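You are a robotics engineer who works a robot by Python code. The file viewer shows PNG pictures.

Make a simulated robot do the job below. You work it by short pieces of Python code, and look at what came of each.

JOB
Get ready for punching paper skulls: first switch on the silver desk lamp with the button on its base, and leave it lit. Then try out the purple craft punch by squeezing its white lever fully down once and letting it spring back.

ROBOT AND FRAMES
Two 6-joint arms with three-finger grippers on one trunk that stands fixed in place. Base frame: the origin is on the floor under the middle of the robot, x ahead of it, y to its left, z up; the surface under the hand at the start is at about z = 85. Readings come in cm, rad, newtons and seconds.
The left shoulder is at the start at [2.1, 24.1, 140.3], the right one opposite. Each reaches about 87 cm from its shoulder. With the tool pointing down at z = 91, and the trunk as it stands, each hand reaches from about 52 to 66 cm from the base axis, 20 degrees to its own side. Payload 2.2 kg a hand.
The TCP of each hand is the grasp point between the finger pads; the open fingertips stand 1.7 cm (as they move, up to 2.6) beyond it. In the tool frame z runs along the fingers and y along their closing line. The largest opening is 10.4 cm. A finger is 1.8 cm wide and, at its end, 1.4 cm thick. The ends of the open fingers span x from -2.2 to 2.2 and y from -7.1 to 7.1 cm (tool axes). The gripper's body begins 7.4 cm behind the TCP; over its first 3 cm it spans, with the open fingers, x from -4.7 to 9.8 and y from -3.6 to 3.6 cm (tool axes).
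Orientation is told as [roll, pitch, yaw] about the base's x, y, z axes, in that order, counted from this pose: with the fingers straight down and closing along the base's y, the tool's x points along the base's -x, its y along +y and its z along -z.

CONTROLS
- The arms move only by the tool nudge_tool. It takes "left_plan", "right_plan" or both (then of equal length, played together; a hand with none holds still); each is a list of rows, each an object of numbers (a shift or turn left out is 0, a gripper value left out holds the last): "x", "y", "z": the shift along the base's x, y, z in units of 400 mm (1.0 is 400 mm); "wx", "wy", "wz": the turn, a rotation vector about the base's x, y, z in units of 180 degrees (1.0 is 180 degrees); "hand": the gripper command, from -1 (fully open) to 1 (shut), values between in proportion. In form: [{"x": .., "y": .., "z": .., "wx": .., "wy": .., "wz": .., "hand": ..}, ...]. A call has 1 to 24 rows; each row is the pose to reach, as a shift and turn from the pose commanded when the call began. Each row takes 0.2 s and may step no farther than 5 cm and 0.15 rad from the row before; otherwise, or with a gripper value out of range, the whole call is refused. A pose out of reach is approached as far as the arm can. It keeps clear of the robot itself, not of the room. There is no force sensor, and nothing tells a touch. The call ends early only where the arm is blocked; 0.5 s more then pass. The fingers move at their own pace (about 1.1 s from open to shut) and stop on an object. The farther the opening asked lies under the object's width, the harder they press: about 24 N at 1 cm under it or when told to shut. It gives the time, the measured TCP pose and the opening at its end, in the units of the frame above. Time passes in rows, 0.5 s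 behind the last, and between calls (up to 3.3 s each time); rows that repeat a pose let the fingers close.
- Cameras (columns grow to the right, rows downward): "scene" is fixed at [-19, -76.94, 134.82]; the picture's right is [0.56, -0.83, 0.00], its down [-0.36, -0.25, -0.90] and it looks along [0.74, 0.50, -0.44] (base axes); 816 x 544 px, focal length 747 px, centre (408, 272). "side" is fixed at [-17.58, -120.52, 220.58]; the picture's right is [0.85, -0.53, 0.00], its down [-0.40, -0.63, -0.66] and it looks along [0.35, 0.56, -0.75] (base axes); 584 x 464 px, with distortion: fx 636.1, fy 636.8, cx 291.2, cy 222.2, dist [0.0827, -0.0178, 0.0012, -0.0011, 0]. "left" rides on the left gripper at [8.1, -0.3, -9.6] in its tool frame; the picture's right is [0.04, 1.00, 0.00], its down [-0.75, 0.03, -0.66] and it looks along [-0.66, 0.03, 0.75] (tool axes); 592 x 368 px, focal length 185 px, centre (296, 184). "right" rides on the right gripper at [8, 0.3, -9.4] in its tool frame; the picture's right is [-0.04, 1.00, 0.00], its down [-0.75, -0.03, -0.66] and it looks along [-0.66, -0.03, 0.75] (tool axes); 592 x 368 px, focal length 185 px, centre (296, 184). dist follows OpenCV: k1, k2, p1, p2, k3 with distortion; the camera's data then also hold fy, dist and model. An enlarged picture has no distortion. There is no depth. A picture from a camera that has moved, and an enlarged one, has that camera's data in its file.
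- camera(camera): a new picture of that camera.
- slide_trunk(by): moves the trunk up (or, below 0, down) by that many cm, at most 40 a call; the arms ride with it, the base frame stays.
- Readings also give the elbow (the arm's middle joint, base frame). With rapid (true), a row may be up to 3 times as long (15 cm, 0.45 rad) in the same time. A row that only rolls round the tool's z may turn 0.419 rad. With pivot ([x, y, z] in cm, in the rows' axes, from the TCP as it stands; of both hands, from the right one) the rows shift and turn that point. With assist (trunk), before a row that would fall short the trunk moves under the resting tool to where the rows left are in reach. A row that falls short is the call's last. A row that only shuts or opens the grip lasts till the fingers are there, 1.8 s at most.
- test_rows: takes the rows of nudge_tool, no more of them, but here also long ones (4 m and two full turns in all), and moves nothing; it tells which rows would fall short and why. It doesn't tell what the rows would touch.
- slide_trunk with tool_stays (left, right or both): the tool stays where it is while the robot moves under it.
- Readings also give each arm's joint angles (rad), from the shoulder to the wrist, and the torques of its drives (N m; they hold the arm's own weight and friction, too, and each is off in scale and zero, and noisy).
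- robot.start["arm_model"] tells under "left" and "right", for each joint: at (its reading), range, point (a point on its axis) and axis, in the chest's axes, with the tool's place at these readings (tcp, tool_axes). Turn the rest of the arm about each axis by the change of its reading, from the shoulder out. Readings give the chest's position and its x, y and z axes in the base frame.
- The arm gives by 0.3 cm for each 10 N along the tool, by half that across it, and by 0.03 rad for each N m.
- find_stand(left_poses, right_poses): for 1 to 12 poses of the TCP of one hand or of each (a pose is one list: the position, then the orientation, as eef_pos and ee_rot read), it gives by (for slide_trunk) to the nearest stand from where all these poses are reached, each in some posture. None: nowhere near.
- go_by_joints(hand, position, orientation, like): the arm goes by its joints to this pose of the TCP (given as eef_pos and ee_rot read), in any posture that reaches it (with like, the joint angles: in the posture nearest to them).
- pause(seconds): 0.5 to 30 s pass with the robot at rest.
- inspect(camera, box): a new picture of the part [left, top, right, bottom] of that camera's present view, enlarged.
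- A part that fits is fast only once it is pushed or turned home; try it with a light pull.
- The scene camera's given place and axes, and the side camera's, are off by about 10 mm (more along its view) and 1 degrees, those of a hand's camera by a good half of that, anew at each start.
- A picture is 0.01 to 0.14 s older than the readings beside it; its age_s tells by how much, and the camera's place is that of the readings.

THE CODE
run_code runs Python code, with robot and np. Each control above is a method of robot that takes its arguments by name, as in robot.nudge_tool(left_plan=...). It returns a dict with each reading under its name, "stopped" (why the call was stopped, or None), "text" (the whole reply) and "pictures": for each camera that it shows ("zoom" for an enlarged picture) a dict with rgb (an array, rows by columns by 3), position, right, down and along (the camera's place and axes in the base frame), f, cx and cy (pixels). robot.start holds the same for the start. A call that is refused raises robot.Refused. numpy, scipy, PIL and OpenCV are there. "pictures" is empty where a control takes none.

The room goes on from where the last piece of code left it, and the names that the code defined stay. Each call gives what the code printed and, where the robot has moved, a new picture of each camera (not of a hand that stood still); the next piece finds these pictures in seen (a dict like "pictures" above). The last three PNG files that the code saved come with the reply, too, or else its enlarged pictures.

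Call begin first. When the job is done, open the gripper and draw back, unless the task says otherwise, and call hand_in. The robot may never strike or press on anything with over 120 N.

Request:
begin()

```text
The code runs in /workdir/runs/start0.
time_s: 0.0
left_eef_pos: [50.03, 24.07, 99.57]
left_ee_rot: [0.001, 0.0, 0.001]
left_gripper_width: 10.4
left_joint angles: [0.456, 0.0, 0.0, 1.536, 0.0, -1.988, 0.0]
left_joint torques: [19.28, -2.42, 2.34, 8.55, 0.25, 0.16, 0.1]
left_elbow: [19.82, 24.43, 110.8]
right_eef_pos: [26.7, -36.76, 109.3]
right_ee_rot: [0.0, 0.002, 0.002]
right_gripper_width: 10.38
right_joint angles: [-0.339, 1.497, 0.0, 2.416, 1.265, -1.398, 0.857]
right_joint torques: [8.1, 16.05, 0.11, 3.09, 0.07, 0.04, -0.07]
right_elbow: [4.14, -58.01, 137.03]
trunk travel left (down, up): [-59.5, 14.7]
chest position: [0.25, 0.02, 140.34]
chest axes: [[1.0, 0.0002, -0.0051], [-0.0002, 1.0, 0.0001], [0.0051, -0.0001, 1.0]]
at 0 s; pictures: scene, right, left, side
```

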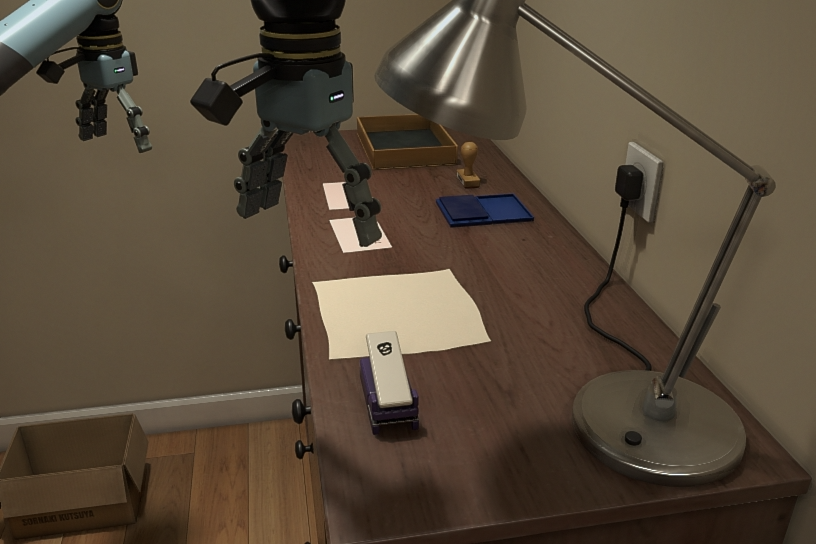

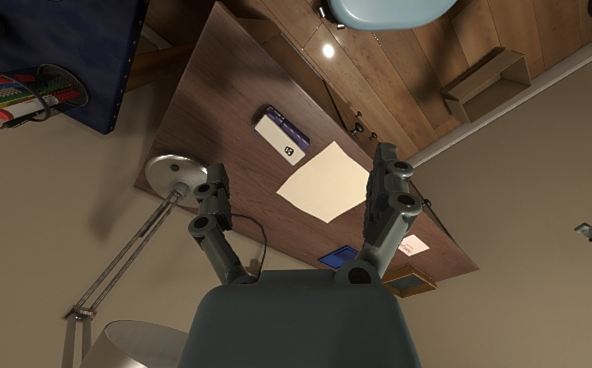

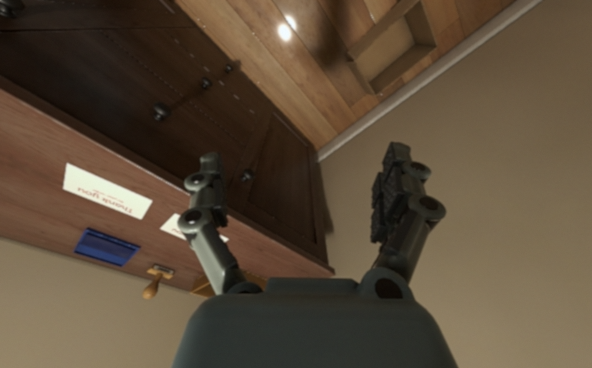

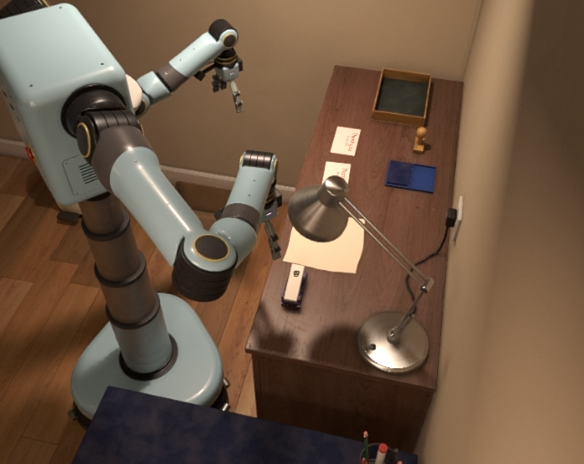

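```python
import json
print(robot.start.keys())
for k,v in robot.start['pictures'].items():
    print(k,{a:(b if a!='rgb' else b.shape) for a,b in v.items()})
print(robot.start['arm_model'])
from PIL import Image
r=robot.inspect(camera='scene',box=[330,310,460,450]); Image.fromarray(r['pictures']['zoom']['rgb']).save('a.png')
print(r['text'])
r=robot.inspect(camera='scene',box=[560,340,760,500]); Image.fromarray(r['pictures']['zoom']['rgb']).save('b.png')
r=robot.inspect(camera='right',box=[230,90,330,180]); Image.fromarray(r['pictures']['zoom']['rgb']).save('c.png')
```

```text
dict_keys(['stopped', 'text', 'time_s', 'left_eef_pos', 'left_ee_rot', 'left_gripper_width', 'left_joint angles', 'left_joint torques', 'left_elbow', 'right_eef_pos', 'right_ee_rot', 'right_gripper_width', 'right_joint angles', 'right_joint torques', 'right_elbow', 'trunk travel left (down, up)', 'chest position', 'chest axes', 'pictures', 'arm_model'])
scene {'position': array([-19.  , -76.94, 134.82]), 'right': array([ 0.561 , -0.8278,  0.    ]), 'down': array([-0.3631, -0.2461, -0.8987]), 'along': array([ 0.744 ,  0.5041, -0.4386]), 'f': 747.3, 'cx': 408.0, 'cy': 272.0, 'age_s': 0.115, 'rgb': (544, 816, 3)}
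right {'position': array([ 18.6 , -36.53, 118.8 ]), 'right': array([0.0397, 0.9992, 0.0013]), 'down': array([ 0.7536, -0.0308,  0.6566]), 'along': array([ 0.6562, -0.0251, -0.7543]), 'f': 184.6, 'cx': 296.0, 'cy': 184.0, 'age_s': 0.054, 'rgb': (368, 592, 3)}
left {'position': array([ 41.95,  23.83, 109.24]), 'right': array([-4.040e-02,  9.992e-01, -1.000e-04]), 'down': array([0.7538, 0.0305, 0.6563]), 'along': array([ 0.6559,  0.0264, -0.7544]), 'f': 184.6, 'cx': 296.0, 'cy': 184.0, 'age_s': 0.026, 'rgb': (368, 592, 3)}
side {'position': array([ -17.58, -120.52,  220.58]), 'right': array([ 0.8471, -0.5314,  0.    ]), 'down': array([-0.3976, -0.6338, -0.6635]), 'along': array([ 0.3526,  0.562 , -0.7482]), 'f': 636.1, 'cx': 291.2, 'cy': 222.2, 'fy': 636.8, 'dist': array([ 0.0827, -0.0178,  0.0012, -0.0011,  0.    ]), 'model': 'radial', 'age_s': 0.101, 'rgb': (464, 584, 3)}
{'left': {'at': [0.45623, 0.00052, 0.0, 1.53606, 0.00087, -1.98741, 0.00087], 'range': [[-1.15192, 2.96706], [-0.40143, 2.56563], [0.0, 0.0], [0.03491, 2.51327], [-2.86234, 2.86234], [-2.00713, 2.00713], [-3.00197, 3.00197]], 'point': [[1.96, 17.04, 0.02], [1.96, 24.14, 0.02], [6.5, 24.14, -9.22], [19.82, 24.15, -29.44], [30.31, 24.16, -28.07], [49.96, 24.16, -19.25], [49.99, 24.15, -24.75]], 'axis': [[0.0, -1.0, 0.0001], [0.8976, 0.0001, 0.4408], [0.0, 0.0, 0.0], [0.0003, -1.0, -0.0004], [-0.9124, -0.0001, -0.4094], [-0.0001, -1.0, 0.0003], [-0.0052, 0.0003, 1.0]], 'slides': [False, False, False, False, False, False, False], 'tcp': [50.08, 24.15, -40.47], 'tool_axes': [[-1.0, -0.0008, -0.0052], [-0.0008, 1.0, -0.0003], [0.0052, -0.0003, -1.0]]}, 'right': {'at': [-0.3379, 1.49767, 0.0, 2.41519, 1.26519, -1.39818, 0.85783], 'range': [[-1.15192, 2.96706], [-0.40143, 2.56563], [0.0, 0.0], [0.03491, 2.51327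], [-2.86234, 2.86234], [-2.00713, 2.00713], [-3.00197, 3.00197]], 'point': [[1.96, -17.0, 0.03], [1.96, -24.1, 0.03], [1.71, -34.37, -0.68], [4.0, -58.33, -3.34], [12.63, -52.79, -5.94], [26.52, -36.73, -9.57], [26.55, -36.73, -15.07]], 'axis': [[0.0, -1.0, 0.0001], [-0.9436, 0.0, 0.3312], [0.0, 0.0, 0.0], [0.3303, -0.0729, 0.9411], [0.6448, 0.7455, -0.1686], [0.7568, -0.6537, 0.0034], [0.0047, 0.0002, -1.0]], 'slides': [False, False, False, False, False, False, False], 'tcp': [26.62, -36.72, -30.79], 'tool_axes': [[-1.0, -0.0005, -0.0047], [-0.0005, 1.0, 0.0002], [0.0047, 0.0002, -1.0]]}}
3.89 times; it has an f, cx and cy of its own
at 0 s; pictures: a.png, b.png, c.png
```

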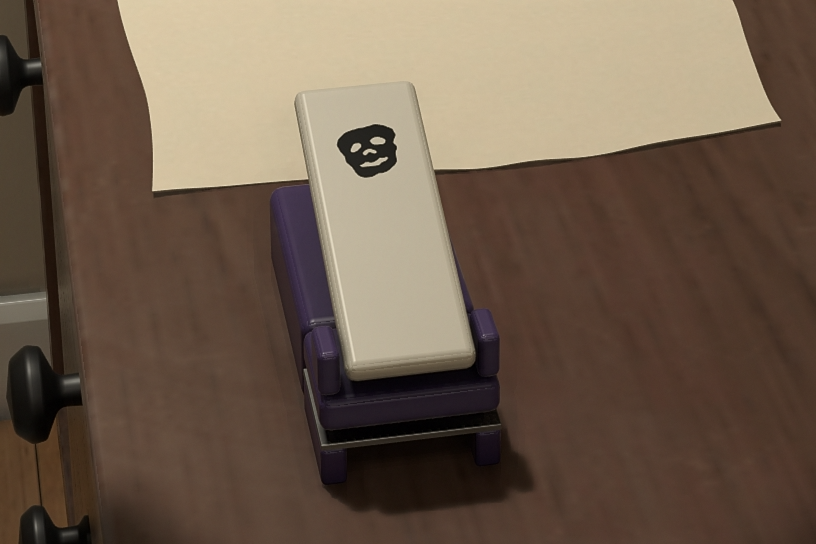

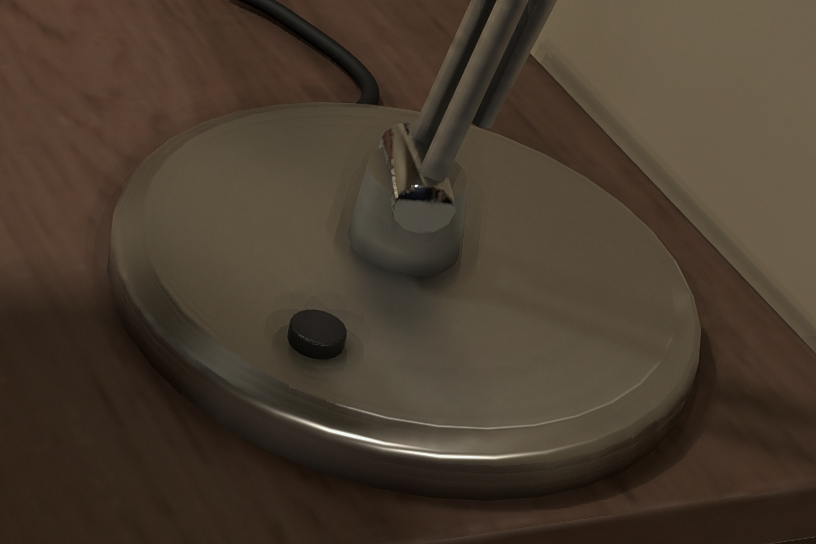

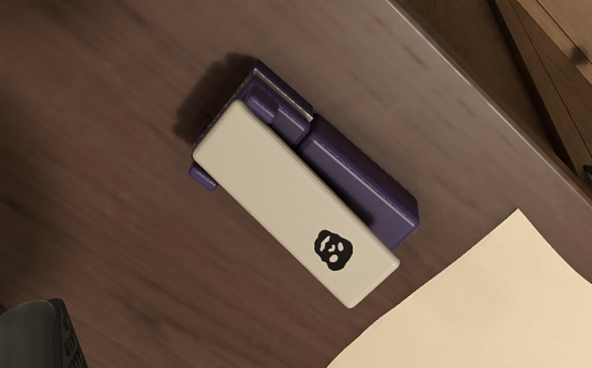

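```python
S=robot.start['pictures']
Z={}
def zoom(cam,box,name):
    r=robot.inspect(camera=cam,box=box); p=r['pictures']['zoom']; Z[name]=p
    Image.fromarray(p['rgb']).save(name+'.png'); return p
zoom('side',[255,245,335,325],'a')
zoom('side',[345,295,445,385],'b')
zoom('right',[130,140,230,220],'c')
for k in Z: print({a:(b if a!='rgb' else b.shape) for a,b in Z[k].items()})
```

```text
{'position': array([ -17.58, -120.52,  220.58]), 'right': array([ 0.8471, -0.5314,  0.    ]), 'down': array([-0.3976, -0.6338, -0.6635]), 'along': array([ 0.3526,  0.562 , -0.7482]), 'f': 3689.0, 'cx': 269.8, 'cy': -132.0, 'age_s': 0.101, 'rgb': (462, 584, 3)}
{'position': array([ -17.58, -120.52,  220.58]), 'right': array([ 0.8471, -0.5314,  0.    ]), 'down': array([-0.3976, -0.6338, -0.6635]), 'along': array([ 0.3526,  0.562 , -0.7482]), 'f': 3291.7, 'cx': -242.4, 'cy': -373.9, 'age_s': 0.101, 'rgb': (462, 584, 3)}
{'position': array([ 18.6 , -36.53, 118.8 ]), 'right': array([0.0397, 0.9992, 0.0013]), 'down': array([ 0.7536, -0.0308,  0.6566]), 'along': array([ 0.6562, -0.0251, -0.7543]), 'f': 849.1, 'cx': 829.6, 'cy': 202.4, 'age_s': 0.054, 'rgb': (368, 592, 3)}
at 0 s; pictures: a.png, b.png, c.png
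```

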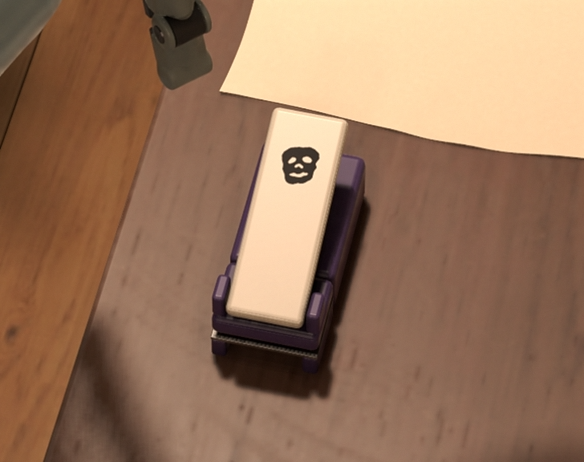

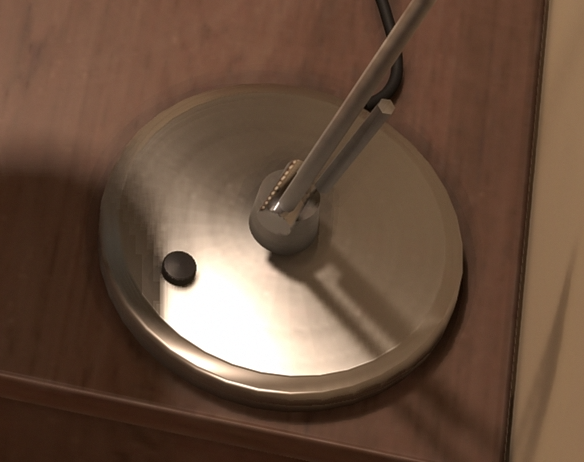

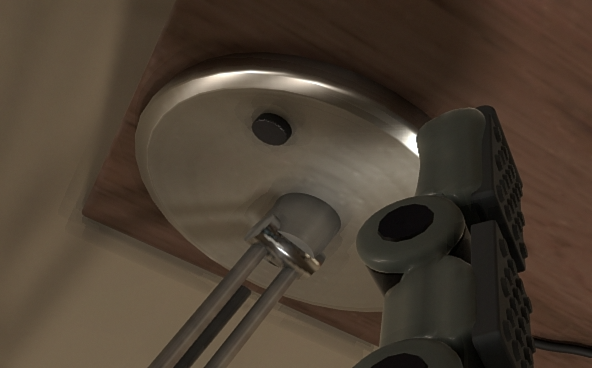

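```python
import cv2
def ray(p,u,v):
    if 'dist' in p:
        K=np.array([[p['f'],0,p['cx']],[0,p['fy'],p['cy']],[0,0,1]])
        x,y=cv2.undistortPoints(np.array([[[u,v]]],float),K,np.array(p['dist']))[0,0]
    else:
        x=(u-p['cx'])/p['f'];y=(v-p['cy'])/p['f']
    d=np.array(p['along'])+x*np.array(p['right'])+y*np.array(p['down'])
    return np.array(p['position']),d/np.linalg.norm(d)
def tri(*obs):
    A=np.zeros((3,3));b=np.zeros(3);R=[ray(*o) for o in obs]
    for o,d in R:
        M=np.eye(3)-np.outer(d,d);A+=M;b+=M@o
    X=np.linalg.solve(A,b)
    return X.round(2),[round(float(np.linalg.norm(np.cross(X-o,d))),2) for o,d in R]
def onz(p,u,v,z):
    o,d=ray(p,u,v);return (o+d*(z-o[2])/d[2]).round(2)
def proj(p,X):
    v=np.array(X)-p['position'];z=v@p['along']
    return (round(p['cx']+p['f']*(v@p['right'])/z,1),round(p['cy']+p['f']*(v@p['down'])/z,1))
sp,sl,rl=Z['a'],Z['b'],Z['c']
cp=zoom('scene',[330,310,460,450],'t1');cl=zoom('scene',[560,340,760,500],'t2');rp=zoom('right',[230,90,330,180],'t3')
print('button',tri((cl,317,327),(sl,179,265),(rl,270,131)))
print('skull',tri((cp,368,151),(sp,300,165),(rp,333,250)))
print('lever far left',tri((cp,298,93),(sp,274,109),(rp,400,262)))
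print('lever far right',tri((cp,412,83),(sp,347,121),(rp,351,307)))
print('lever near left',tri((cp,347,368),(sp,229,311),(rp,236,100)))
print('lever near right',tri((cp,473,354),(sp,302,322),(rp,193,156)))
print('paper corner',tri((cp,153,191),(sp,220,91),(rp,519,209)))
print('paper c2',tri((S['scene'],490,341),(S['side'],355,273),(S['right'],277,192)))
print('desk corner',tri((S['scene'],808,479),(S['side'],436,388),(S['right'],135,185)))
print('elbow lamp',tri((S['scene'],764,184),(S['side'],428,285),(S['right'],80,313)))
print('head top',tri((S['scene'],495,0),(S['side'],335,190)))
print('shade rim ctr',tri((S['scene'],448,105),(S['side'],317,215)))
print('pivot',tri((cl,415,180),(sl,285,195),(rl,290,250)))
```

```text
button (array([ 40.92, -63.16,  87.79]), [1.29, 1.11, 0.58])
skull (array([ 34.5 , -38.5 ,  92.89]), [1.02, 1.16, 0.44])
lever far left (array([ 34.75, -35.91,  93.72]), [0.97, 1.13, 0.54])
lever far right (array([ 37.23, -37.93,  93.35]), [1.06, 1.13, 0.65])
lever near left (array([ 29.  , -41.85,  90.51]), [1.05, 1.21, 0.25])
lever near right (array([ 31.37, -43.95,  90.32]), [1.03, 1.15, 0.34])
paper corner (array([ 35.28, -30.34,  88.51]), [0.95, 1.14, 0.35])
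paper c2 (array([ 50.13, -42.62,  86.75]), [1.44, 1.21, 0.98])
desk corner (array([ 48.1 , -78.24,  84.5 ]), [1.39, 1.0, 0.76])
elbow lamp (array([ 48.71, -68.44, 112.04]), [1.41, 0.52, 1.07])
head top (array([ 38.29, -47.37, 127.79]), [0.67, 0.67])
shade rim ctr (array([ 35.79, -44.79, 119.35]), [0.79, 0.79])
pivot (array([ 46.41, -63.82,  89.91]), [1.26, 1.02, 0.61])
at 0 s; pictures: t1.png, t2.png, t3.png
```

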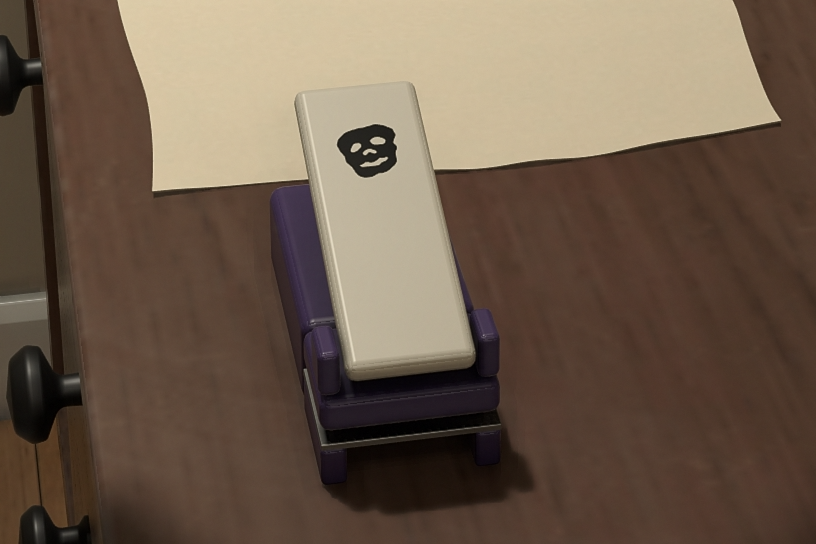

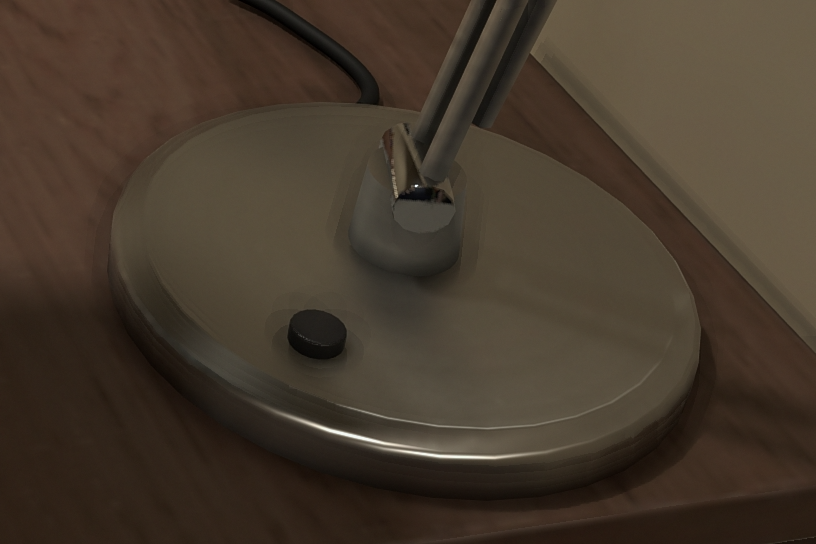

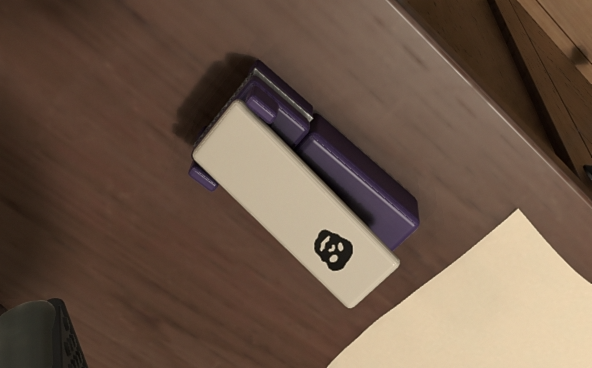

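```python
zoom('scene',[180,0,560,253],'a')
zoom('side',[200,130,400,290],'b')
zoom('right',[0,0,250,160],'c')
```

```text
at 0 s; pictures: a.png, b.png, c.png
```

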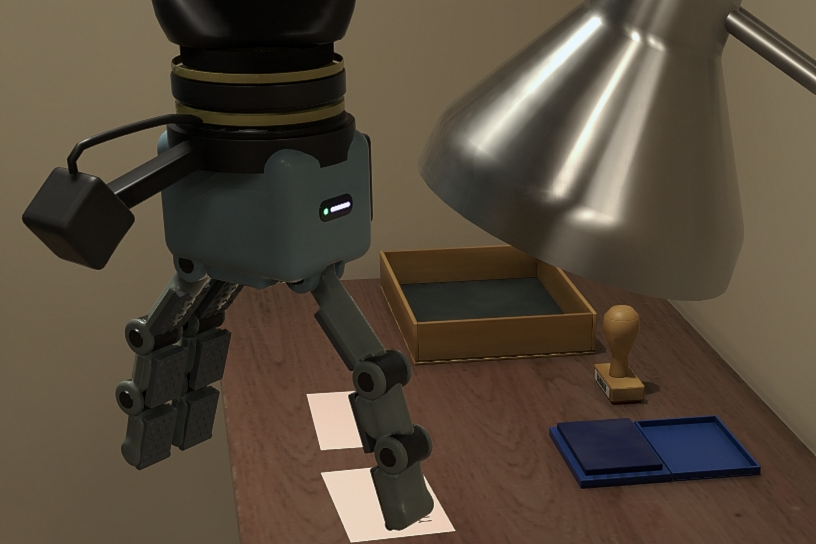

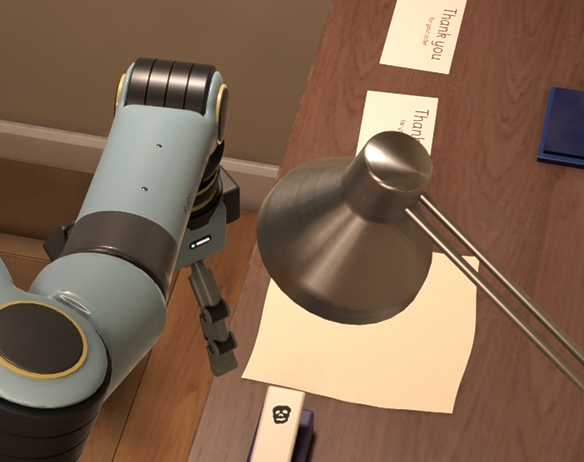

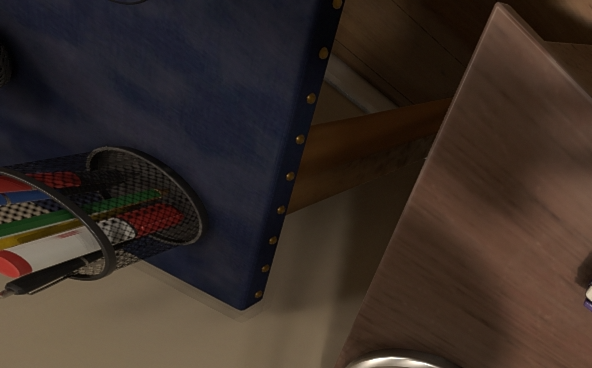

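```python
from scipy.spatial.transform import Rotation as Rot
from scipy.optimize import least_squares
print('blue corner',tri((S['right'],108,133),(S['side'],422,445)))
for z in (80,90,100,110): print(z,onz(S['side'],105,388,z),onz(S['side'],422,445,z),onz(S['right'],108,133,z),onz(S['right'],143,0,z))
print('desk', onz(S['scene'],327,540,85),onz(S['scene'],808,479,85),onz(S['side'],246,348,85),onz(S['side'],436,388,85),onz(S['side'],335,66,85),onz(S['right'],217,1,85),onz(S['right'],135,185,85))
print('shade',tri((Z['a'],580,225),(Z['b'],345,240)), tri((Z['a'],735,20),(Z['b'],415,200)))
AM=robot.start['arm_model']['right']
R0=np.diag([-1.,1,-1])
def Rof(rpy): return Rot.from_euler('xyz',rpy).as_matrix()@R0
def rpyof(R): return Rot.from_matrix(R@R0.T).as_euler('xyz')
chestP=np.array(robot.start['chest position']);chestA=np.array(robot.start['chest axes'])
def fk(q,dz=0):
    R=np.eye(3);t=np.zeros(3);pts=[]
    for i in range(7):
        p=np.array(AM['point'][i]);a=np.array(AM['axis'][i]);pts.append(R@p+t)
        if np.linalg.norm(a)<.5: continue
        Ri=Rot.from_rotvec(a/np.linalg.norm(a)*(q[i]-AM['at'][i])).as_matrix()
        t=t+R@(p-Ri@p);R=R@Ri
    tcp=R@np.array(AM['tcp'])+t;T=R@np.array(AM['tool_axes']).T
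    C=chestA.T;o=chestP+[0,0,dz]
    return C@tcp+o,C@T,np.array([C@p+o for p in pts])
q0=np.array(robot.start['right_joint angles'])
print(fk(q0))
rng=np.array(AM['range']);idx=[0,1,3,4,5,6]
def ik(P,R,qi,dz=0):
    def f(x):
        q=np.zeros(7);q[idx]=x;p,T,_=fk(q,dz)
        return np.r_[p-P,20*Rot.from_matrix(T@R.T).as_rotvec()]
    s=least_squares(f,np.clip(np.array(qi)[idx],rng[idx,0]+1e-4,rng[idx,1]-1e-4),bounds=(rng[idx,0],rng[idx,1]))
    q=np.zeros(7);q[idx]=s.x;return q,np.linalg.norm(s.fun)
```

```text
blue corner (array([ 38.99, -85.55,  74.79]), [1.15, 1.15])
80 [-16.68 -35.94  80.  ] [ 38.16 -86.67  80.  ] [ 35.48 -79.35  80.  ] [ 15.08 -59.17  80.  ]
90 [-16.74 -41.95  90.  ] [ 34.19 -89.08  90.  ] [ 31.13 -68.32  90.  ] [ 15.99 -53.33  90.  ]
100 [-16.81 -47.97 100.  ] [ 30.23 -91.48 100.  ] [ 26.78 -57.28 100.  ] [ 16.9 -47.5 100. ]
110 [-16.87 -53.99 110.  ] [ 26.26 -93.89 110.  ] [ 22.43 -46.24 110.  ] [ 17.8  -41.66 110.  ]
desk [ 17.21 -43.84  85.  ] [ 49.38 -77.46  85.  ] [ 15.52 -47.24  85.  ] [ 47.5  -79.41  85.  ] [99.89 36.85 85.  ] [ 16.01 -46.68  85.  ] [ 46.73 -76.84  85.  ]
shade (array([ 36.41, -44.53, 119.25]), [0.69, 0.69]) (array([ 38.46, -49.82, 127.19]), [0.72, 0.72])
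(array([ 26.67408645, -36.6527188 , 109.38289977]), array([[-1.0000213 , -0.00209609, -0.00118198],
       [-0.00209796,  0.99999723,  0.00121706],
       [ 0.00117955,  0.00122086, -1.00002264]]), array([[  2.213553  , -16.979611  , 140.358304  ],
       [  2.21497222, -24.079611  , 140.357594  ],
       [  1.96030549, -34.34908333, 139.64164323],
       [  4.23317803, -58.30718061, 136.94995209],
       [ 12.84308838, -52.75819711, 134.30253394],
       [ 26.69891218, -36.68429769, 130.60337583],
       [ 26.69656211, -36.67870068, 125.10322581]]))
at 0 s; pictures: none, as the robot has not moved
```

```python
def seg(a,b,n): return np.linspace(np.array(a,float),np.array(b,float),n)
shC=np.array([36.1,-44.7,119.0]);shT=np.array([38.5,-48.0,131.]);ax=(shT-shC)/np.linalg.norm(shT-shC)
ax=np.array([0.27,-0.30,0.915]);ax/=np.linalg.norm(ax)
e1=np.cross(ax,[1,0,0]);e1/=np.linalg.norm(e1);e2=np.cross(ax,e1)
pts=[]
for h,r in [(0,6.9),(1.5,6.7),(4,5),(7,3),(10,2.7),(13,2.7)]:
    for a in np.linspace(0,2*np.pi,24,endpoint=False): pts.append(shC+ax*h+r*(np.cos(a)*e1+np.sin(a)*e2))
SH=np.array(pts)
ARM=np.vstack([seg([46.4,-63.8,88],[48.7,-68.4,112],25),seg([48.7,-68.4,112],[38.5,-49.8,127.2],25)])
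def spheres(q,dz=0):
    p,T,J=fk(q,dz);L=[]
    for c in seg(J[1],J[3],8): L.append([*c,7])
    for c in seg(J[3],J[5],10): L.append([*c,5.8])
    for c in seg(J[5],p-T[:,2]*11,6): L.append([*c,5.2])
    for c in seg(p+T@[4,0,-12],p+T@[9,0,-10.5],3): L.append([*c,2.8])
    for c in seg(p-T[:,2]*7,p-T[:,2]*3,3): L.append([*c,3.8])
    return np.array(L)
def clear(q,dz=0):
    L=spheres(q,dz)
    a=(np.linalg.norm(L[:,None,:3]-SH[None],axis=2)-L[:,3:4]).min()
    b=(np.linalg.norm(L[:,None,:3]-ARM[None],axis=2)-L[:,3:4]).min()-1.3
    c=(L[:,2]-L[:,3]).min()-85
    return np.round([a,b,c],1)
print('now',clear(q0))
def Rtool(az,tilt,roll):
    # fingers lean toward azimuth az by tilt; roll 0: camera below/behind (tool x toward -az)
    az,tilt,roll=np.radians([az,tilt,roll])
    return Rot.from_euler('z',az).as_matrix()@Rot.from_euler('y',-tilt).as_matrix()@R0@Rot.from_euler('z',roll).as_matrix()
B=np.array([41,-63,88.]);PL=np.array([35.3,-37.7,93.3])
for name,X in (('btn',B),('punch',PL)):
  for az in (-60,-45,-25,0,20,45):
    for tilt in (20,35):
        out=[]
        for roll in (0,90,-90):
            R=Rtool(az,tilt,roll);q,e=ik(X-R[:,2]*2.3,R,[0,.7,0,1.8,.5,-1.2,.5])
            out.append((roll,round(e,1),clear(q).tolist()))
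        print(name,az,tilt,out,q.round(2))
```

```text
now [ 0.9 10.9 23.6]
btn -60 20 [(0, np.float64(0.0), [1.8, 2.4, 4.2]), (90, np.float64(0.0), [1.8, 2.4, 4.2]), (-90, np.float64(0.0), [1.8, 2.4, 4.2])] [ 0.07  0.78  0.    1.31  0.51 -1.23 -0.64]
btn -60 35 [(0, np.float64(0.0), [4.0, 3.3, 3.5]), (90, np.float64(0.0), [4.0, 3.3, 3.5]), (-90, np.float64(0.0), [4.0, 3.3, 3.5])] [-0.06  0.72  0.    1.45  0.17 -1.1  -0.43]
btn -45 20 [(0, np.float64(0.0), [2.9, 2.6, 4.2]), (90, np.float64(0.0), [2.9, 2.6, 4.2]), (-90, np.float64(0.0), [2.9, 2.6, 4.2])] [ 0.01  0.83  0.    1.32  0.63 -1.13 -0.9 ]
btn -45 35 [(0, np.float64(0.0), [5.0, 3.6, 3.5]), (90, np.float64(0.0), [5.0, 3.6, 3.5]), (-90, np.float64(0.0), [5.0, 3.6, 3.5])] [-0.16  0.81  0.    1.47  0.33 -0.91 -0.64]
btn -25 20 [(0, np.float64(0.0), [4.7, 2.7, 4.2]), (90, np.float64(0.0), [4.7, 2.7, 4.2]), (-90, np.float64(0.0), [4.7, 2.7, 4.2])] [-0.04  0.89  0.    1.3   0.83 -1.02 -1.32]
btn -25 35 [(0, np.float64(0.0), [7.3, 3.9, 3.5]), (90, np.float64(0.0), [7.3, 3.9, 3.5]), (-90, np.float64(0.0), [7.3, 3.9, 3.5])] [-0.25  0.92  0.    1.43  0.66 -0.67 -1.08]
btn 0 20 [(0, np.float64(0.0), [7.1, 2.7, 4.2]), (90, np.float64(0.0), [7.1, 2.7, 4.2]), (-90, np.float64(0.0), [7.1, 2.7, 4.2])] [-0.01  0.92  0.    1.19  1.09 -0.99 -1.93]
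btn 0 35 [(0, np.float64(0.0), [10.9, 3.8, 3.5]), (90, np.float64(0.0), [10.9, 3.8, 3.5]), (-90, np.float64(0.0), [10.9, 3.8, 3.5])] [-0.23  0.97  0.    1.26  1.35 -0.6  -2.04]
btn 20 20 [(0, np.float64(0.0), [8.2, 2.5, 4.2]), (90, np.float64(0.0), [8.2, 2.5, 4.2]), (-90, np.float64(0.0), [8.2, 2.5, 4.2])] [ 0.08  0.91  0.    1.05  1.22 -1.08 -2.44]
btn 20 35 [(0, np.float64(0.0), [12.6, 3.6, 3.5]), (90, np.float64(0.0), [12.6, 3.6, 3.5]), (-90, np.float64(0.0), [12.6, 3.6, 3.5])] [-0.07  0.95  0.    1.02  1.66 -0.85 -2.72]
btn 45 20 [(0, np.float64(0.0), [7.4, 2.0, 4.2]), (90, np.float64(0.0), [7.4, 2.0, 4.2]), (-90, np.float64(0.3), [7.5, 2.1, 4.3])] [ 0.26  0.87  0.    0.83  1.21 -1.26 -3.  ]
btn 45 35 [(0, np.float64(0.0), [8.8, 2.9, 3.5]), (90, np.float64(0.0), [8.8, 2.9, 3.5]), (-90, np.float64(3.2), [10.6, 3.3, 4.6])] [ 0.1   0.93  0.    0.91  1.52 -1.13 -3.  ]
punch -60 20 [(0, np.float64(0.0), [4.6, 16.5, 9.5]), (90, np.float64(0.0), [4.6, 16.5, 9.5]), (-90, np.float64(0.0), [4.6, 16.5, 9.5])] [-0.13  0.31  0.    2.07 -0.   -1.77 -0.45]
punch -60 35 [(0, np.float64(0.0), [10.7, 22.5, 8.8]), (90, np.float64(0.0), [10.7, 22.6, 8.8]), (-90, np.float64(0.0), [10.6, 22.5, 8.8])] [-0.23  0.09  0.    2.09 -0.44 -1.55 -0.55]
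punch -45 20 [(0, np.float64(0.0), [4.3, 16.0, 9.5]), (90, np.float64(0.0), [4.3, 16.0, 9.5]), (-90, np.float64(0.0), [4.3, 16.0, 9.5])] [-0.19  0.39  0.    2.11  0.11 -1.67 -0.64]
punch -45 35 [(0, np.float64(0.0), [10.3, 22.0, 8.8]), (90, np.float64(0.0), [10.3, 22.0, 8.8]), (-90, np.float64(0.0), [10.3, 22.0, 8.8])] [-0.32  0.21  0.    2.16 -0.27 -1.43 -0.69]
punch -25 20 [(0, np.float64(0.0), [3.6, 15.0, 9.5]), (90, np.float64(0.0), [3.6, 15.0, 9.5]), (-90, np.float64(0.0), [3.6, 15.0, 9.5])] [-0.26  0.54  0.    2.13  0.3  -1.52 -0.87]
punch -25 35 [(0, np.float64(0.0), [9.2, 20.6, 8.8]), (90, np.float64(0.0), [9.2, 20.6, 8.8]), (-90, np.float64(0.0), [9.2, 20.6, 8.8])] [-0.43  0.45  0.    2.19  0.01 -1.24 -0.84]
punch 0 20 [(0, np.float64(0.0), [2.3, 13.2, 9.5]), (90, np.float64(0.0), [2.3, 13.2, 9.5]), (-90, np.float64(0.0), [2.3, 13.2, 9.5])] [-0.32  0.72  0.    2.11  0.56 -1.33 -1.21]
punch 0 35 [(0, np.float64(0.0), [7.3, 18.2, 8.8]), (90, np.float64(0.0), [7.3, 18.2, 8.8]), (-90, np.float64(0.0), [7.3, 18.2, 8.8])] [-0.54  0.78  0.    2.16  0.37 -0.93 -1.06]
punch 20 20 [(0, np.float64(0.0), [1.1, 11.4, 9.5]), (90, np.float64(0.0), [1.1, 11.4, 9.5]), (-90, np.float64(0.0), [1.1, 11.4, 9.5])] [-0.34  0.83  0.    2.06  0.77 -1.22 -1.56]
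punch 20 35 [(0, np.float64(0.0), [5.3, 15.7, 8.8]), (90, np.float64(0.0), [5.3, 15.8, 8.8]), (-90, np.float64(0.0), [5.3, 15.8, 8.8])] [-0.58  0.99  0.    2.07  0.74 -0.7  -1.45]
punch 45 20 [(0, np.float64(0.0), [-0.1, 9.0, 9.5]), (90, np.float64(0.0), [-0.1, 9.0, 9.5]), (-90, np.float64(0.0), [-0.1, 9.0, 9.5])] [-0.29  0.88  0.    1.96  1.   -1.23 -2.09]
punch 45 35 [(0, np.float64(0.0), [2.6, 12.4, 8.8]), (90, np.float64(0.0), [2.6, 12.4, 8.8]), (-90, np.float64(0.0), [2.6, 12.4, 8.8])] [-0.49  1.05  0.    1.91  1.33 -0.75 -2.27]
at 0 s; pictures: none, as the robot has not moved
```

```python
st={'P':np.array(robot.start['right_eef_pos']),'R':Rof(robot.start['right_ee_rot']),'q':q0,'r':robot.start}
def upd(r):
    st['r']=r;st['Pm']=np.array(r['right_eef_pos']);st['Rm']=Rof(r['right_ee_rot']);st['q']=np.array(r['right_joint angles'])
def mkrows(P,R,hand=None,step=2.5,rstep=0.1,extra=0):
    P=np.array(P,float);d=P-st['P'];rv=Rot.from_matrix(R@st['R'].T).as_rotvec()
    n=int(max(1,np.ceil(np.linalg.norm(d)/step),np.ceil(np.linalg.norm(rv)/rstep)))
    rows=[];poses=[]
    for i in list(range(1,n+1))+[n]*extra:
        s=i/n;row=dict(zip(['x','y','z'],map(float,d*s/40)));row.update(zip(['wx','wy','wz'],map(float,rv*s/np.pi)))
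        if hand is not None: row['hand']=hand
        rows.append(row);poses.append((st['P']+d*s,Rot.from_rotvec(rv*s).as_matrix()@st['R']))
    return rows,poses
def check(poses):
    q=st['q'];C=[]
    for p,R in poses:
        q,e=ik(p,R,q);C.append([*clear(q),-e])
    C=np.array(C);print('min clear shade/arm/desk, ik',C.min(0).round(1),'end',C[-1].round(1),q.round(2));return C
def go(P,R=None,hand=None,step=2.5,rstep=0.1,extra=0,minc=0.5,quiet=False):
    if R is None:R=st['R']
    rows,poses=mkrows(P,R,hand,step,rstep,extra)
    if not quiet:
        C=check(poses)
        assert C[:,:2].min()>minc and C[:,3].min()>-.3,'clearance'
    r=robot.nudge_tool(right_plan=rows);upd(r)
    st['P']=np.array(P,float);st['R']=R
    print('stopped',r['stopped'],'pos',r['right_eef_pos'],'err',(st['Pm']-st['P']).round(2),'rot err',Rot.from_matrix(st['Rm']@R.T).as_rotvec().round(3),'w',r['right_gripper_width'],'tq',r['right_joint torques'])
    return r
r=go([22,-35,106],R0,hand=-1)
r=go([23,-42,102],Rtool(-10,25,0),hand=1,extra=3)
print(r['text'])
```

```text
min clear shade/arm/desk, ik [ 2.4 12.1 20.1 -0.4] end [ 5.6 15.  20.1 -0.4] [-0.58  1.57  0.    2.51  1.08 -1.26  1.02]
Traceback (most recent call last):
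  File "code7", line 29, in <module>
    r=go([22,-35,106],R0,hand=-1)
  File "code7", line 24, in go
    assert C[:,:2].min()>minc and C[:,3].min()>-.3,'clearance'
           ^^^^^^^^^^^^^^^^^^^^^^^^^^^^^^^^^^^^^^^
AssertionError: clearance
at 0 s; pictures: none, as the robot has not moved
```

```python
r=go([23,-36.5,104],R0,hand=-1)
r=go([25,-44,101],Rtool(-10,25,0),hand=1,extra=3)
print(r['text'])
```

```text
min clear shade/arm/desk, ik [ 1.8 11.4 18.1 -0.2] end [ 3.9 13.4 18.1 -0.2] [-0.62  1.57  0.    2.44  1.07 -1.19  0.97]
stopped None pos [25.49, -36.34, 107.44] err [2.49 0.16 3.44] rot err [-0.     0.002  0.002] w 10.38 tq [7.31, 14.42, 0.23, 3.45, 0.17, 0.11, -0.17]
min clear shade/arm/desk, ik [ 4.  13.9 13.  -4. ] end [ 7.4 17.8 13.  -4. ] [-0.94  1.57  0.    2.37  0.26 -1.02  1.55]
Traceback (most recent call last):
  File "code8", line 3, in <module>
    r=go([25,-44,101],Rtool(-10,25,0),hand=1,extra=3)
  File "code7", line 24, in go
    assert C[:,:2].min()>minc and C[:,3].min()>-.3,'clearance'
           ^^^^^^^^^^^^^^^^^^^^^^^^^^^^^^^^^^^^^^^
AssertionError: clearance
at 1 s; pictures: scene, right, side
```

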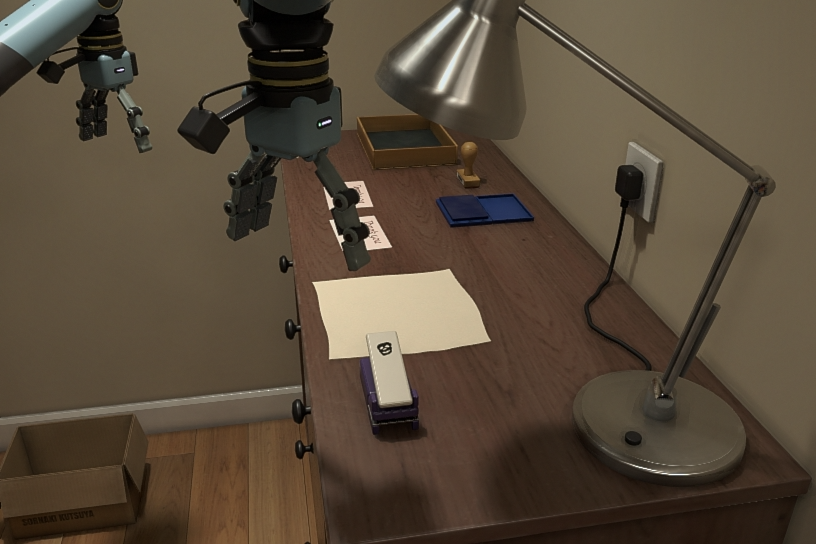

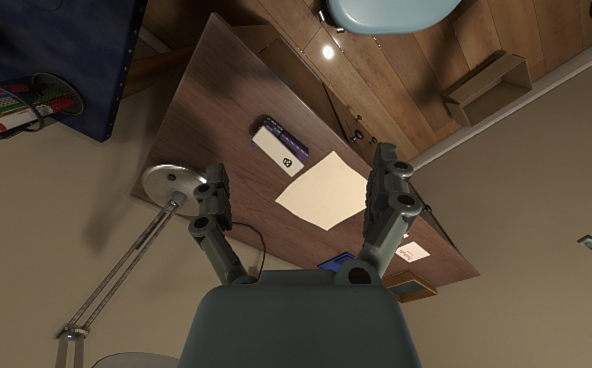

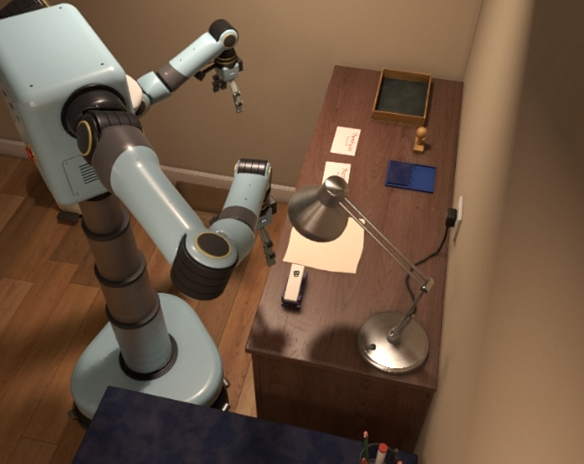

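```python
print(st['r']['text'])
st['P']=st['Pm'].copy();st['R']=st['Rm'].copy()
for P,R in [([25,-44,101],Rtool(-10,25,0)),([27,-36,100],R0),([28,-40,99],Rtool(-30,20,-30)),([33,-52,97],Rtool(-10,30,0))]:
    rows,poses=mkrows(P,R)
    check(poses)
    print(robot.test_rows(right_plan=rows)['text'])
```

```text
time_s: 0.9
left_eef_pos: [50.07, 24.06, 99.53]
left_ee_rot: [0.001, 0.0, 0.001]
left_gripper_width: 10.4
left_joint angles: [0.457, 0.0, 0.0, 1.536, 0.0, -1.988, 0.002]
left_joint torques: [19.46, -2.61, 2.2, 8.41, 0.28, 0.19, 0.09]
left_elbow: [19.83, 23.95, 110.73]
right_eef_pos: [25.49, -36.34, 107.44]
right_ee_rot: [0.0, 0.002, 0.002]
right_gripper_width: 10.38
right_joint angles: [-0.433, 1.52, 0.0, 2.429, 1.201, -1.326, 0.894]
right_joint torques: [7.31, 14.42, 0.23, 3.45, 0.17, 0.11, -0.17]
right_elbow: [4.09, -58.13, 137.37]
right hand out of reach, approached as far as the arm can: row 2 (row 2: the arm can't take that pose from this posture; short by 2.1 cm and 0.0 rad)
right joints allow a turn about the tool's z of: [2.094, -3.84]
trunk travel left (down, up): [-59.5, 14.7]
chest position: [0.26, 0.03, 140.3]
chest axes: [[1.0, 0.0, -0.0053], [0.0, 1.0, 0.0001], [0.0053, -0.0001, 1.0]]
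min clear shade/arm/desk, ik [ 2.3 12.1 13.  -4. ] end [ 7.4 17.8 13.  -4. ] [-0.94  1.57  0.    2.37  0.26 -1.02  1.55]
right hand would fall short: row 1, 2, 3, 4, 5 (row 1: the arm can't take that pose from this posture; short by 1.9 cm and 0.087 rad; the last pose is in reach with the trunk moved by 10.0 cm; with assist the robot looks for a place from which the rows are in reach)
min clear shade/arm/desk, ik [ 0.5 11.4 14.2 -0. ] end [ 0.5 11.8 14.2 -0. ] [-0.29  0.82  0.    2.27  0.8  -1.77  0.5 ]
every row is in reach
min clear shade/arm/desk, ik [ 2.4 12.3 13.  -0. ] end [ 4.8 15.9 13.  -0. ] [-0.56  1.01  0.    2.34  0.48 -1.36  0.68]
every row is in reach
min clear shade/arm/desk, ik [-1.7  8.8  9.9 -2.4] end [ 2.6 12.5  9.9 -1.4] [-0.88  1.57  0.    1.96  0.37 -0.53  1.38]
right hand would fall short: row 1, 2, 3, 4, 5, 6, 7, 8, 9 (row 1: the arm can't take that pose from this posture; short by 2.1 cm and 0.052 rad; the last pose is in reach with the trunk moved by 5.0 cm; with assist the robot looks for a place from which the rows are in reach)
at 1 s; pictures: scene, side
```

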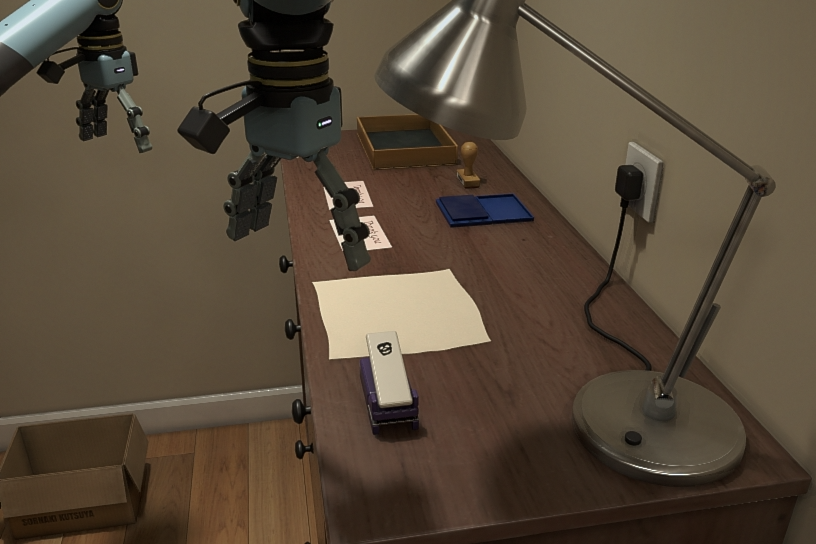

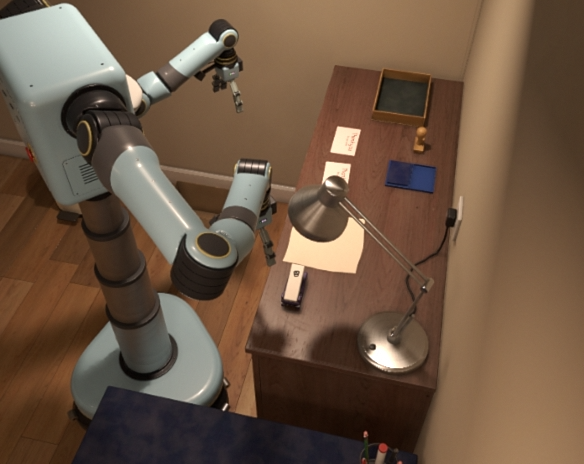

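```python
def go(P,R=None,hand=None,step=2.5,rstep=0.1,extra=0,minc=0.5,quiet=False):
    if R is None:R=st['R']
    rows,poses=mkrows(P,R,hand,step,rstep,extra)
    if not quiet:
        C=check(poses)
        assert C[:,:2].min()>minc and C[:,3].min()>-.1,'clearance'
        t=robot.test_rows(right_plan=rows)['text']
        assert 'every row is in reach' in t,t
    r=robot.nudge_tool(right_plan=rows);upd(r)
    st['P']=np.array(P,float);st['R']=R
    print('stopped',r['stopped'],'pos',r['right_eef_pos'],'err',(st['Pm']-st['P']).round(2),'rot err',Rot.from_matrix(st['Rm']@R.T).as_rotvec().round(3),'w',r['right_gripper_width'],'tq',r['right_joint torques'])
    if 'out of reach' in r['text'] or r['stopped']: print(r['text']); raise RuntimeError('short')
    return r
r=go([28,-40,99],Rtool(-30,20,-30),hand=1,extra=4)
zoom('right',[220,110,380,270],'a')
u,v=proj(S['scene'],st['Pm']);zoom('scene',[int(u-90),int(v-80),int(u+90),int(v+50)],'b')
```

```text
min clear shade/arm/desk, ik [ 2.4 12.3 13.  -0. ] end [ 4.8 15.9 13.  -0. ] [-0.56  1.01  0.    2.34  0.48 -1.36  0.68]
stopped None pos [27.99, -40.15, 98.97] err [-0.01 -0.15 -0.03] rot err [ 0.006 -0.     0.004] w 0.0 tq [4.66, 12.34, 0.24, 7.88, -0.55, 0.26, -0.03]
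at 3 s; pictures: scene, right, side, a.png, b.png
```

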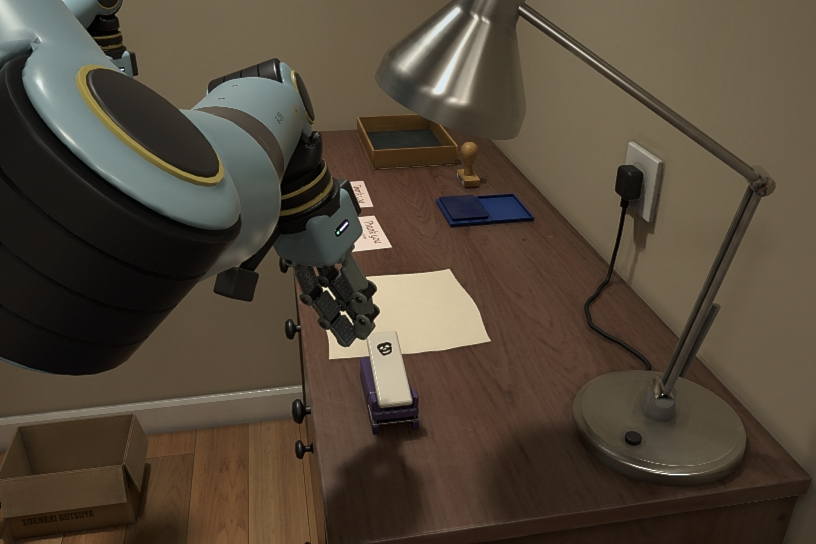

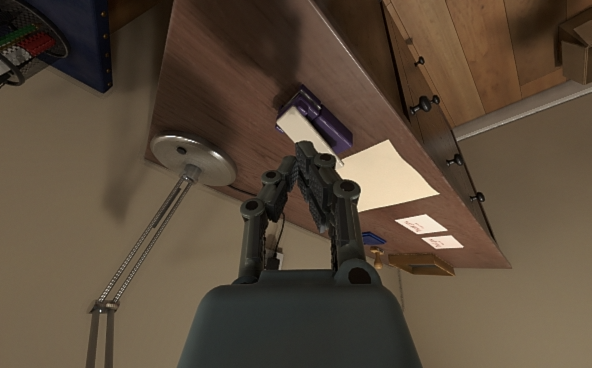

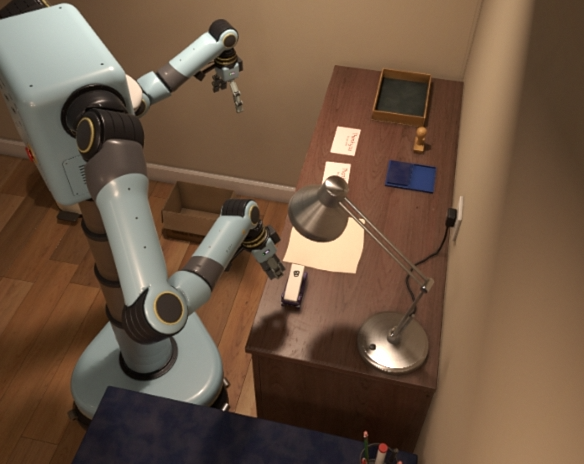

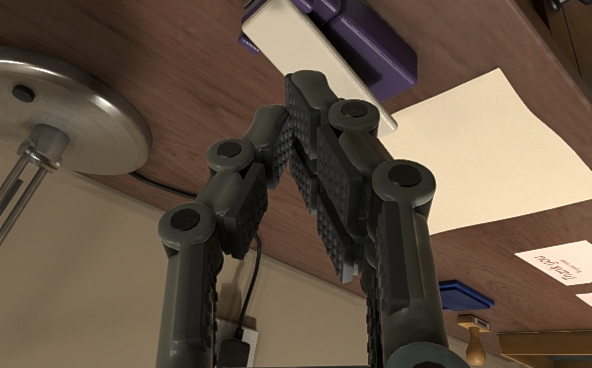

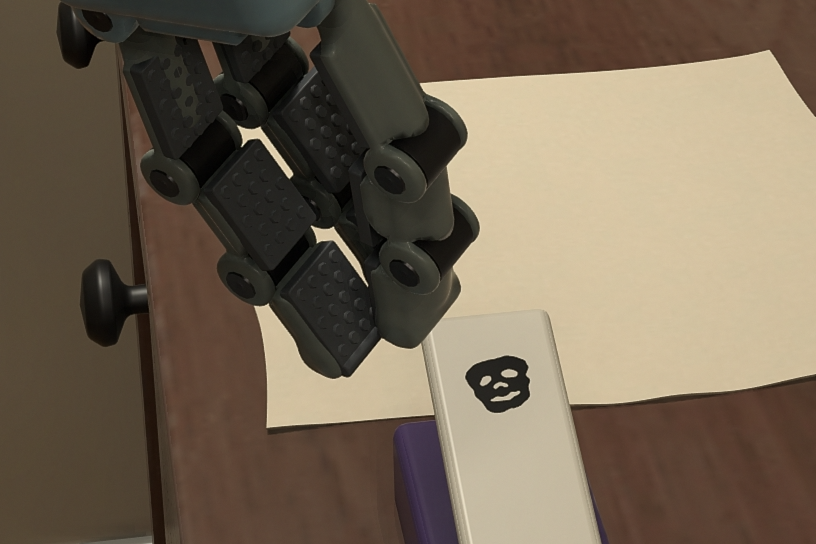

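```python
V={}
def snap(tag,cam,X,half,save=None):
    p=robot.camera(camera=cam)['pictures'][cam]
    u,v=proj(p,X);H,W=p['rgb'].shape[:2];hw=half*W/H
    l=int(np.clip(u-hw,0,W-2*hw));t=int(np.clip(v-half,0,H-2*half))
    z=robot.inspect(camera=cam,box=[l,t,int(l+2*hw),int(t+2*half)])['pictures']['zoom'];V[tag]=z
    if save: Image.fromarray(z['rgb']).save(save+'.png')
    return z
V['b0']=rl;V['p0']=rp
snap('b1','right',B,31);snap('p1','right',[33,-38,89],50)
RB=Rtool(-20,22,90)
r=go([31,-46,97.5],Rtool(-30,22,30),hand=1)
snap('b2','right',B,31);snap('p2','right',[33,-38,89],60)
r=go([36,-58,95],RB,hand=1)
snap('b3','right',B,31);snap('p3','right',[33,-38,89],60)
def montage(tags,name,cols=2):
    ims=[V[t]['rgb'] for t in tags];H=max(i.shape[0] for i in ims);W=max(i.shape[1] for i in ims)
    rows=(len(ims)+cols-1)//cols;M=np.zeros((H*rows,W*cols,3),np.uint8)
    for k,i in enumerate(ims): M[(k//cols)*H:(k//cols)*H+i.shape[0],(k%cols)*W:(k%cols)*W+i.shape[1]]=i
    Image.fromarray(M).save(name+'.png');print(name,H,W)
montage(['b0','b1','b2','b3'],'a');montage(['p0','p1','p2','p3'],'b')
```

```text
min clear shade/arm/desk, ik [ 1.3 12.1 11.5 -0. ] end [ 1.3 12.1 11.5 -0. ] [-0.59  1.2   0.    2.16  0.56 -1.12  1.76]
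stopped None pos [30.86, -46.02, 97.5] err [-0.14 -0.02  0.  ] rot err [ 0.008 -0.003 -0.001] w 0.0 tq [6.48, 15.96, 0.32, 6.13, -0.51, 0.34, -0.02]
min clear shade/arm/desk, ik [-0.6  8.2  9.  -0. ] end [ 1.3  8.2  9.  -0. ] [-0.44  1.21  0.    1.7   0.92 -0.84  2.18]
Traceback (most recent call last):
  File "code11", line 15, in <module>
    r=go([36,-58,95],RB,hand=1)
  File "code10", line 7, in go
    assert C[:,:2].min()>minc and C[:,3].min()>-.1,'clearance'
           ^^^^^^^^^^^^^^^^^^^^^^^^^^^^^^^^^^^^^^^
AssertionError: clearance
at 5 s; pictures: scene, right, side, 029_zoom.png, 033_zoom.png, 035_zoom.png
```

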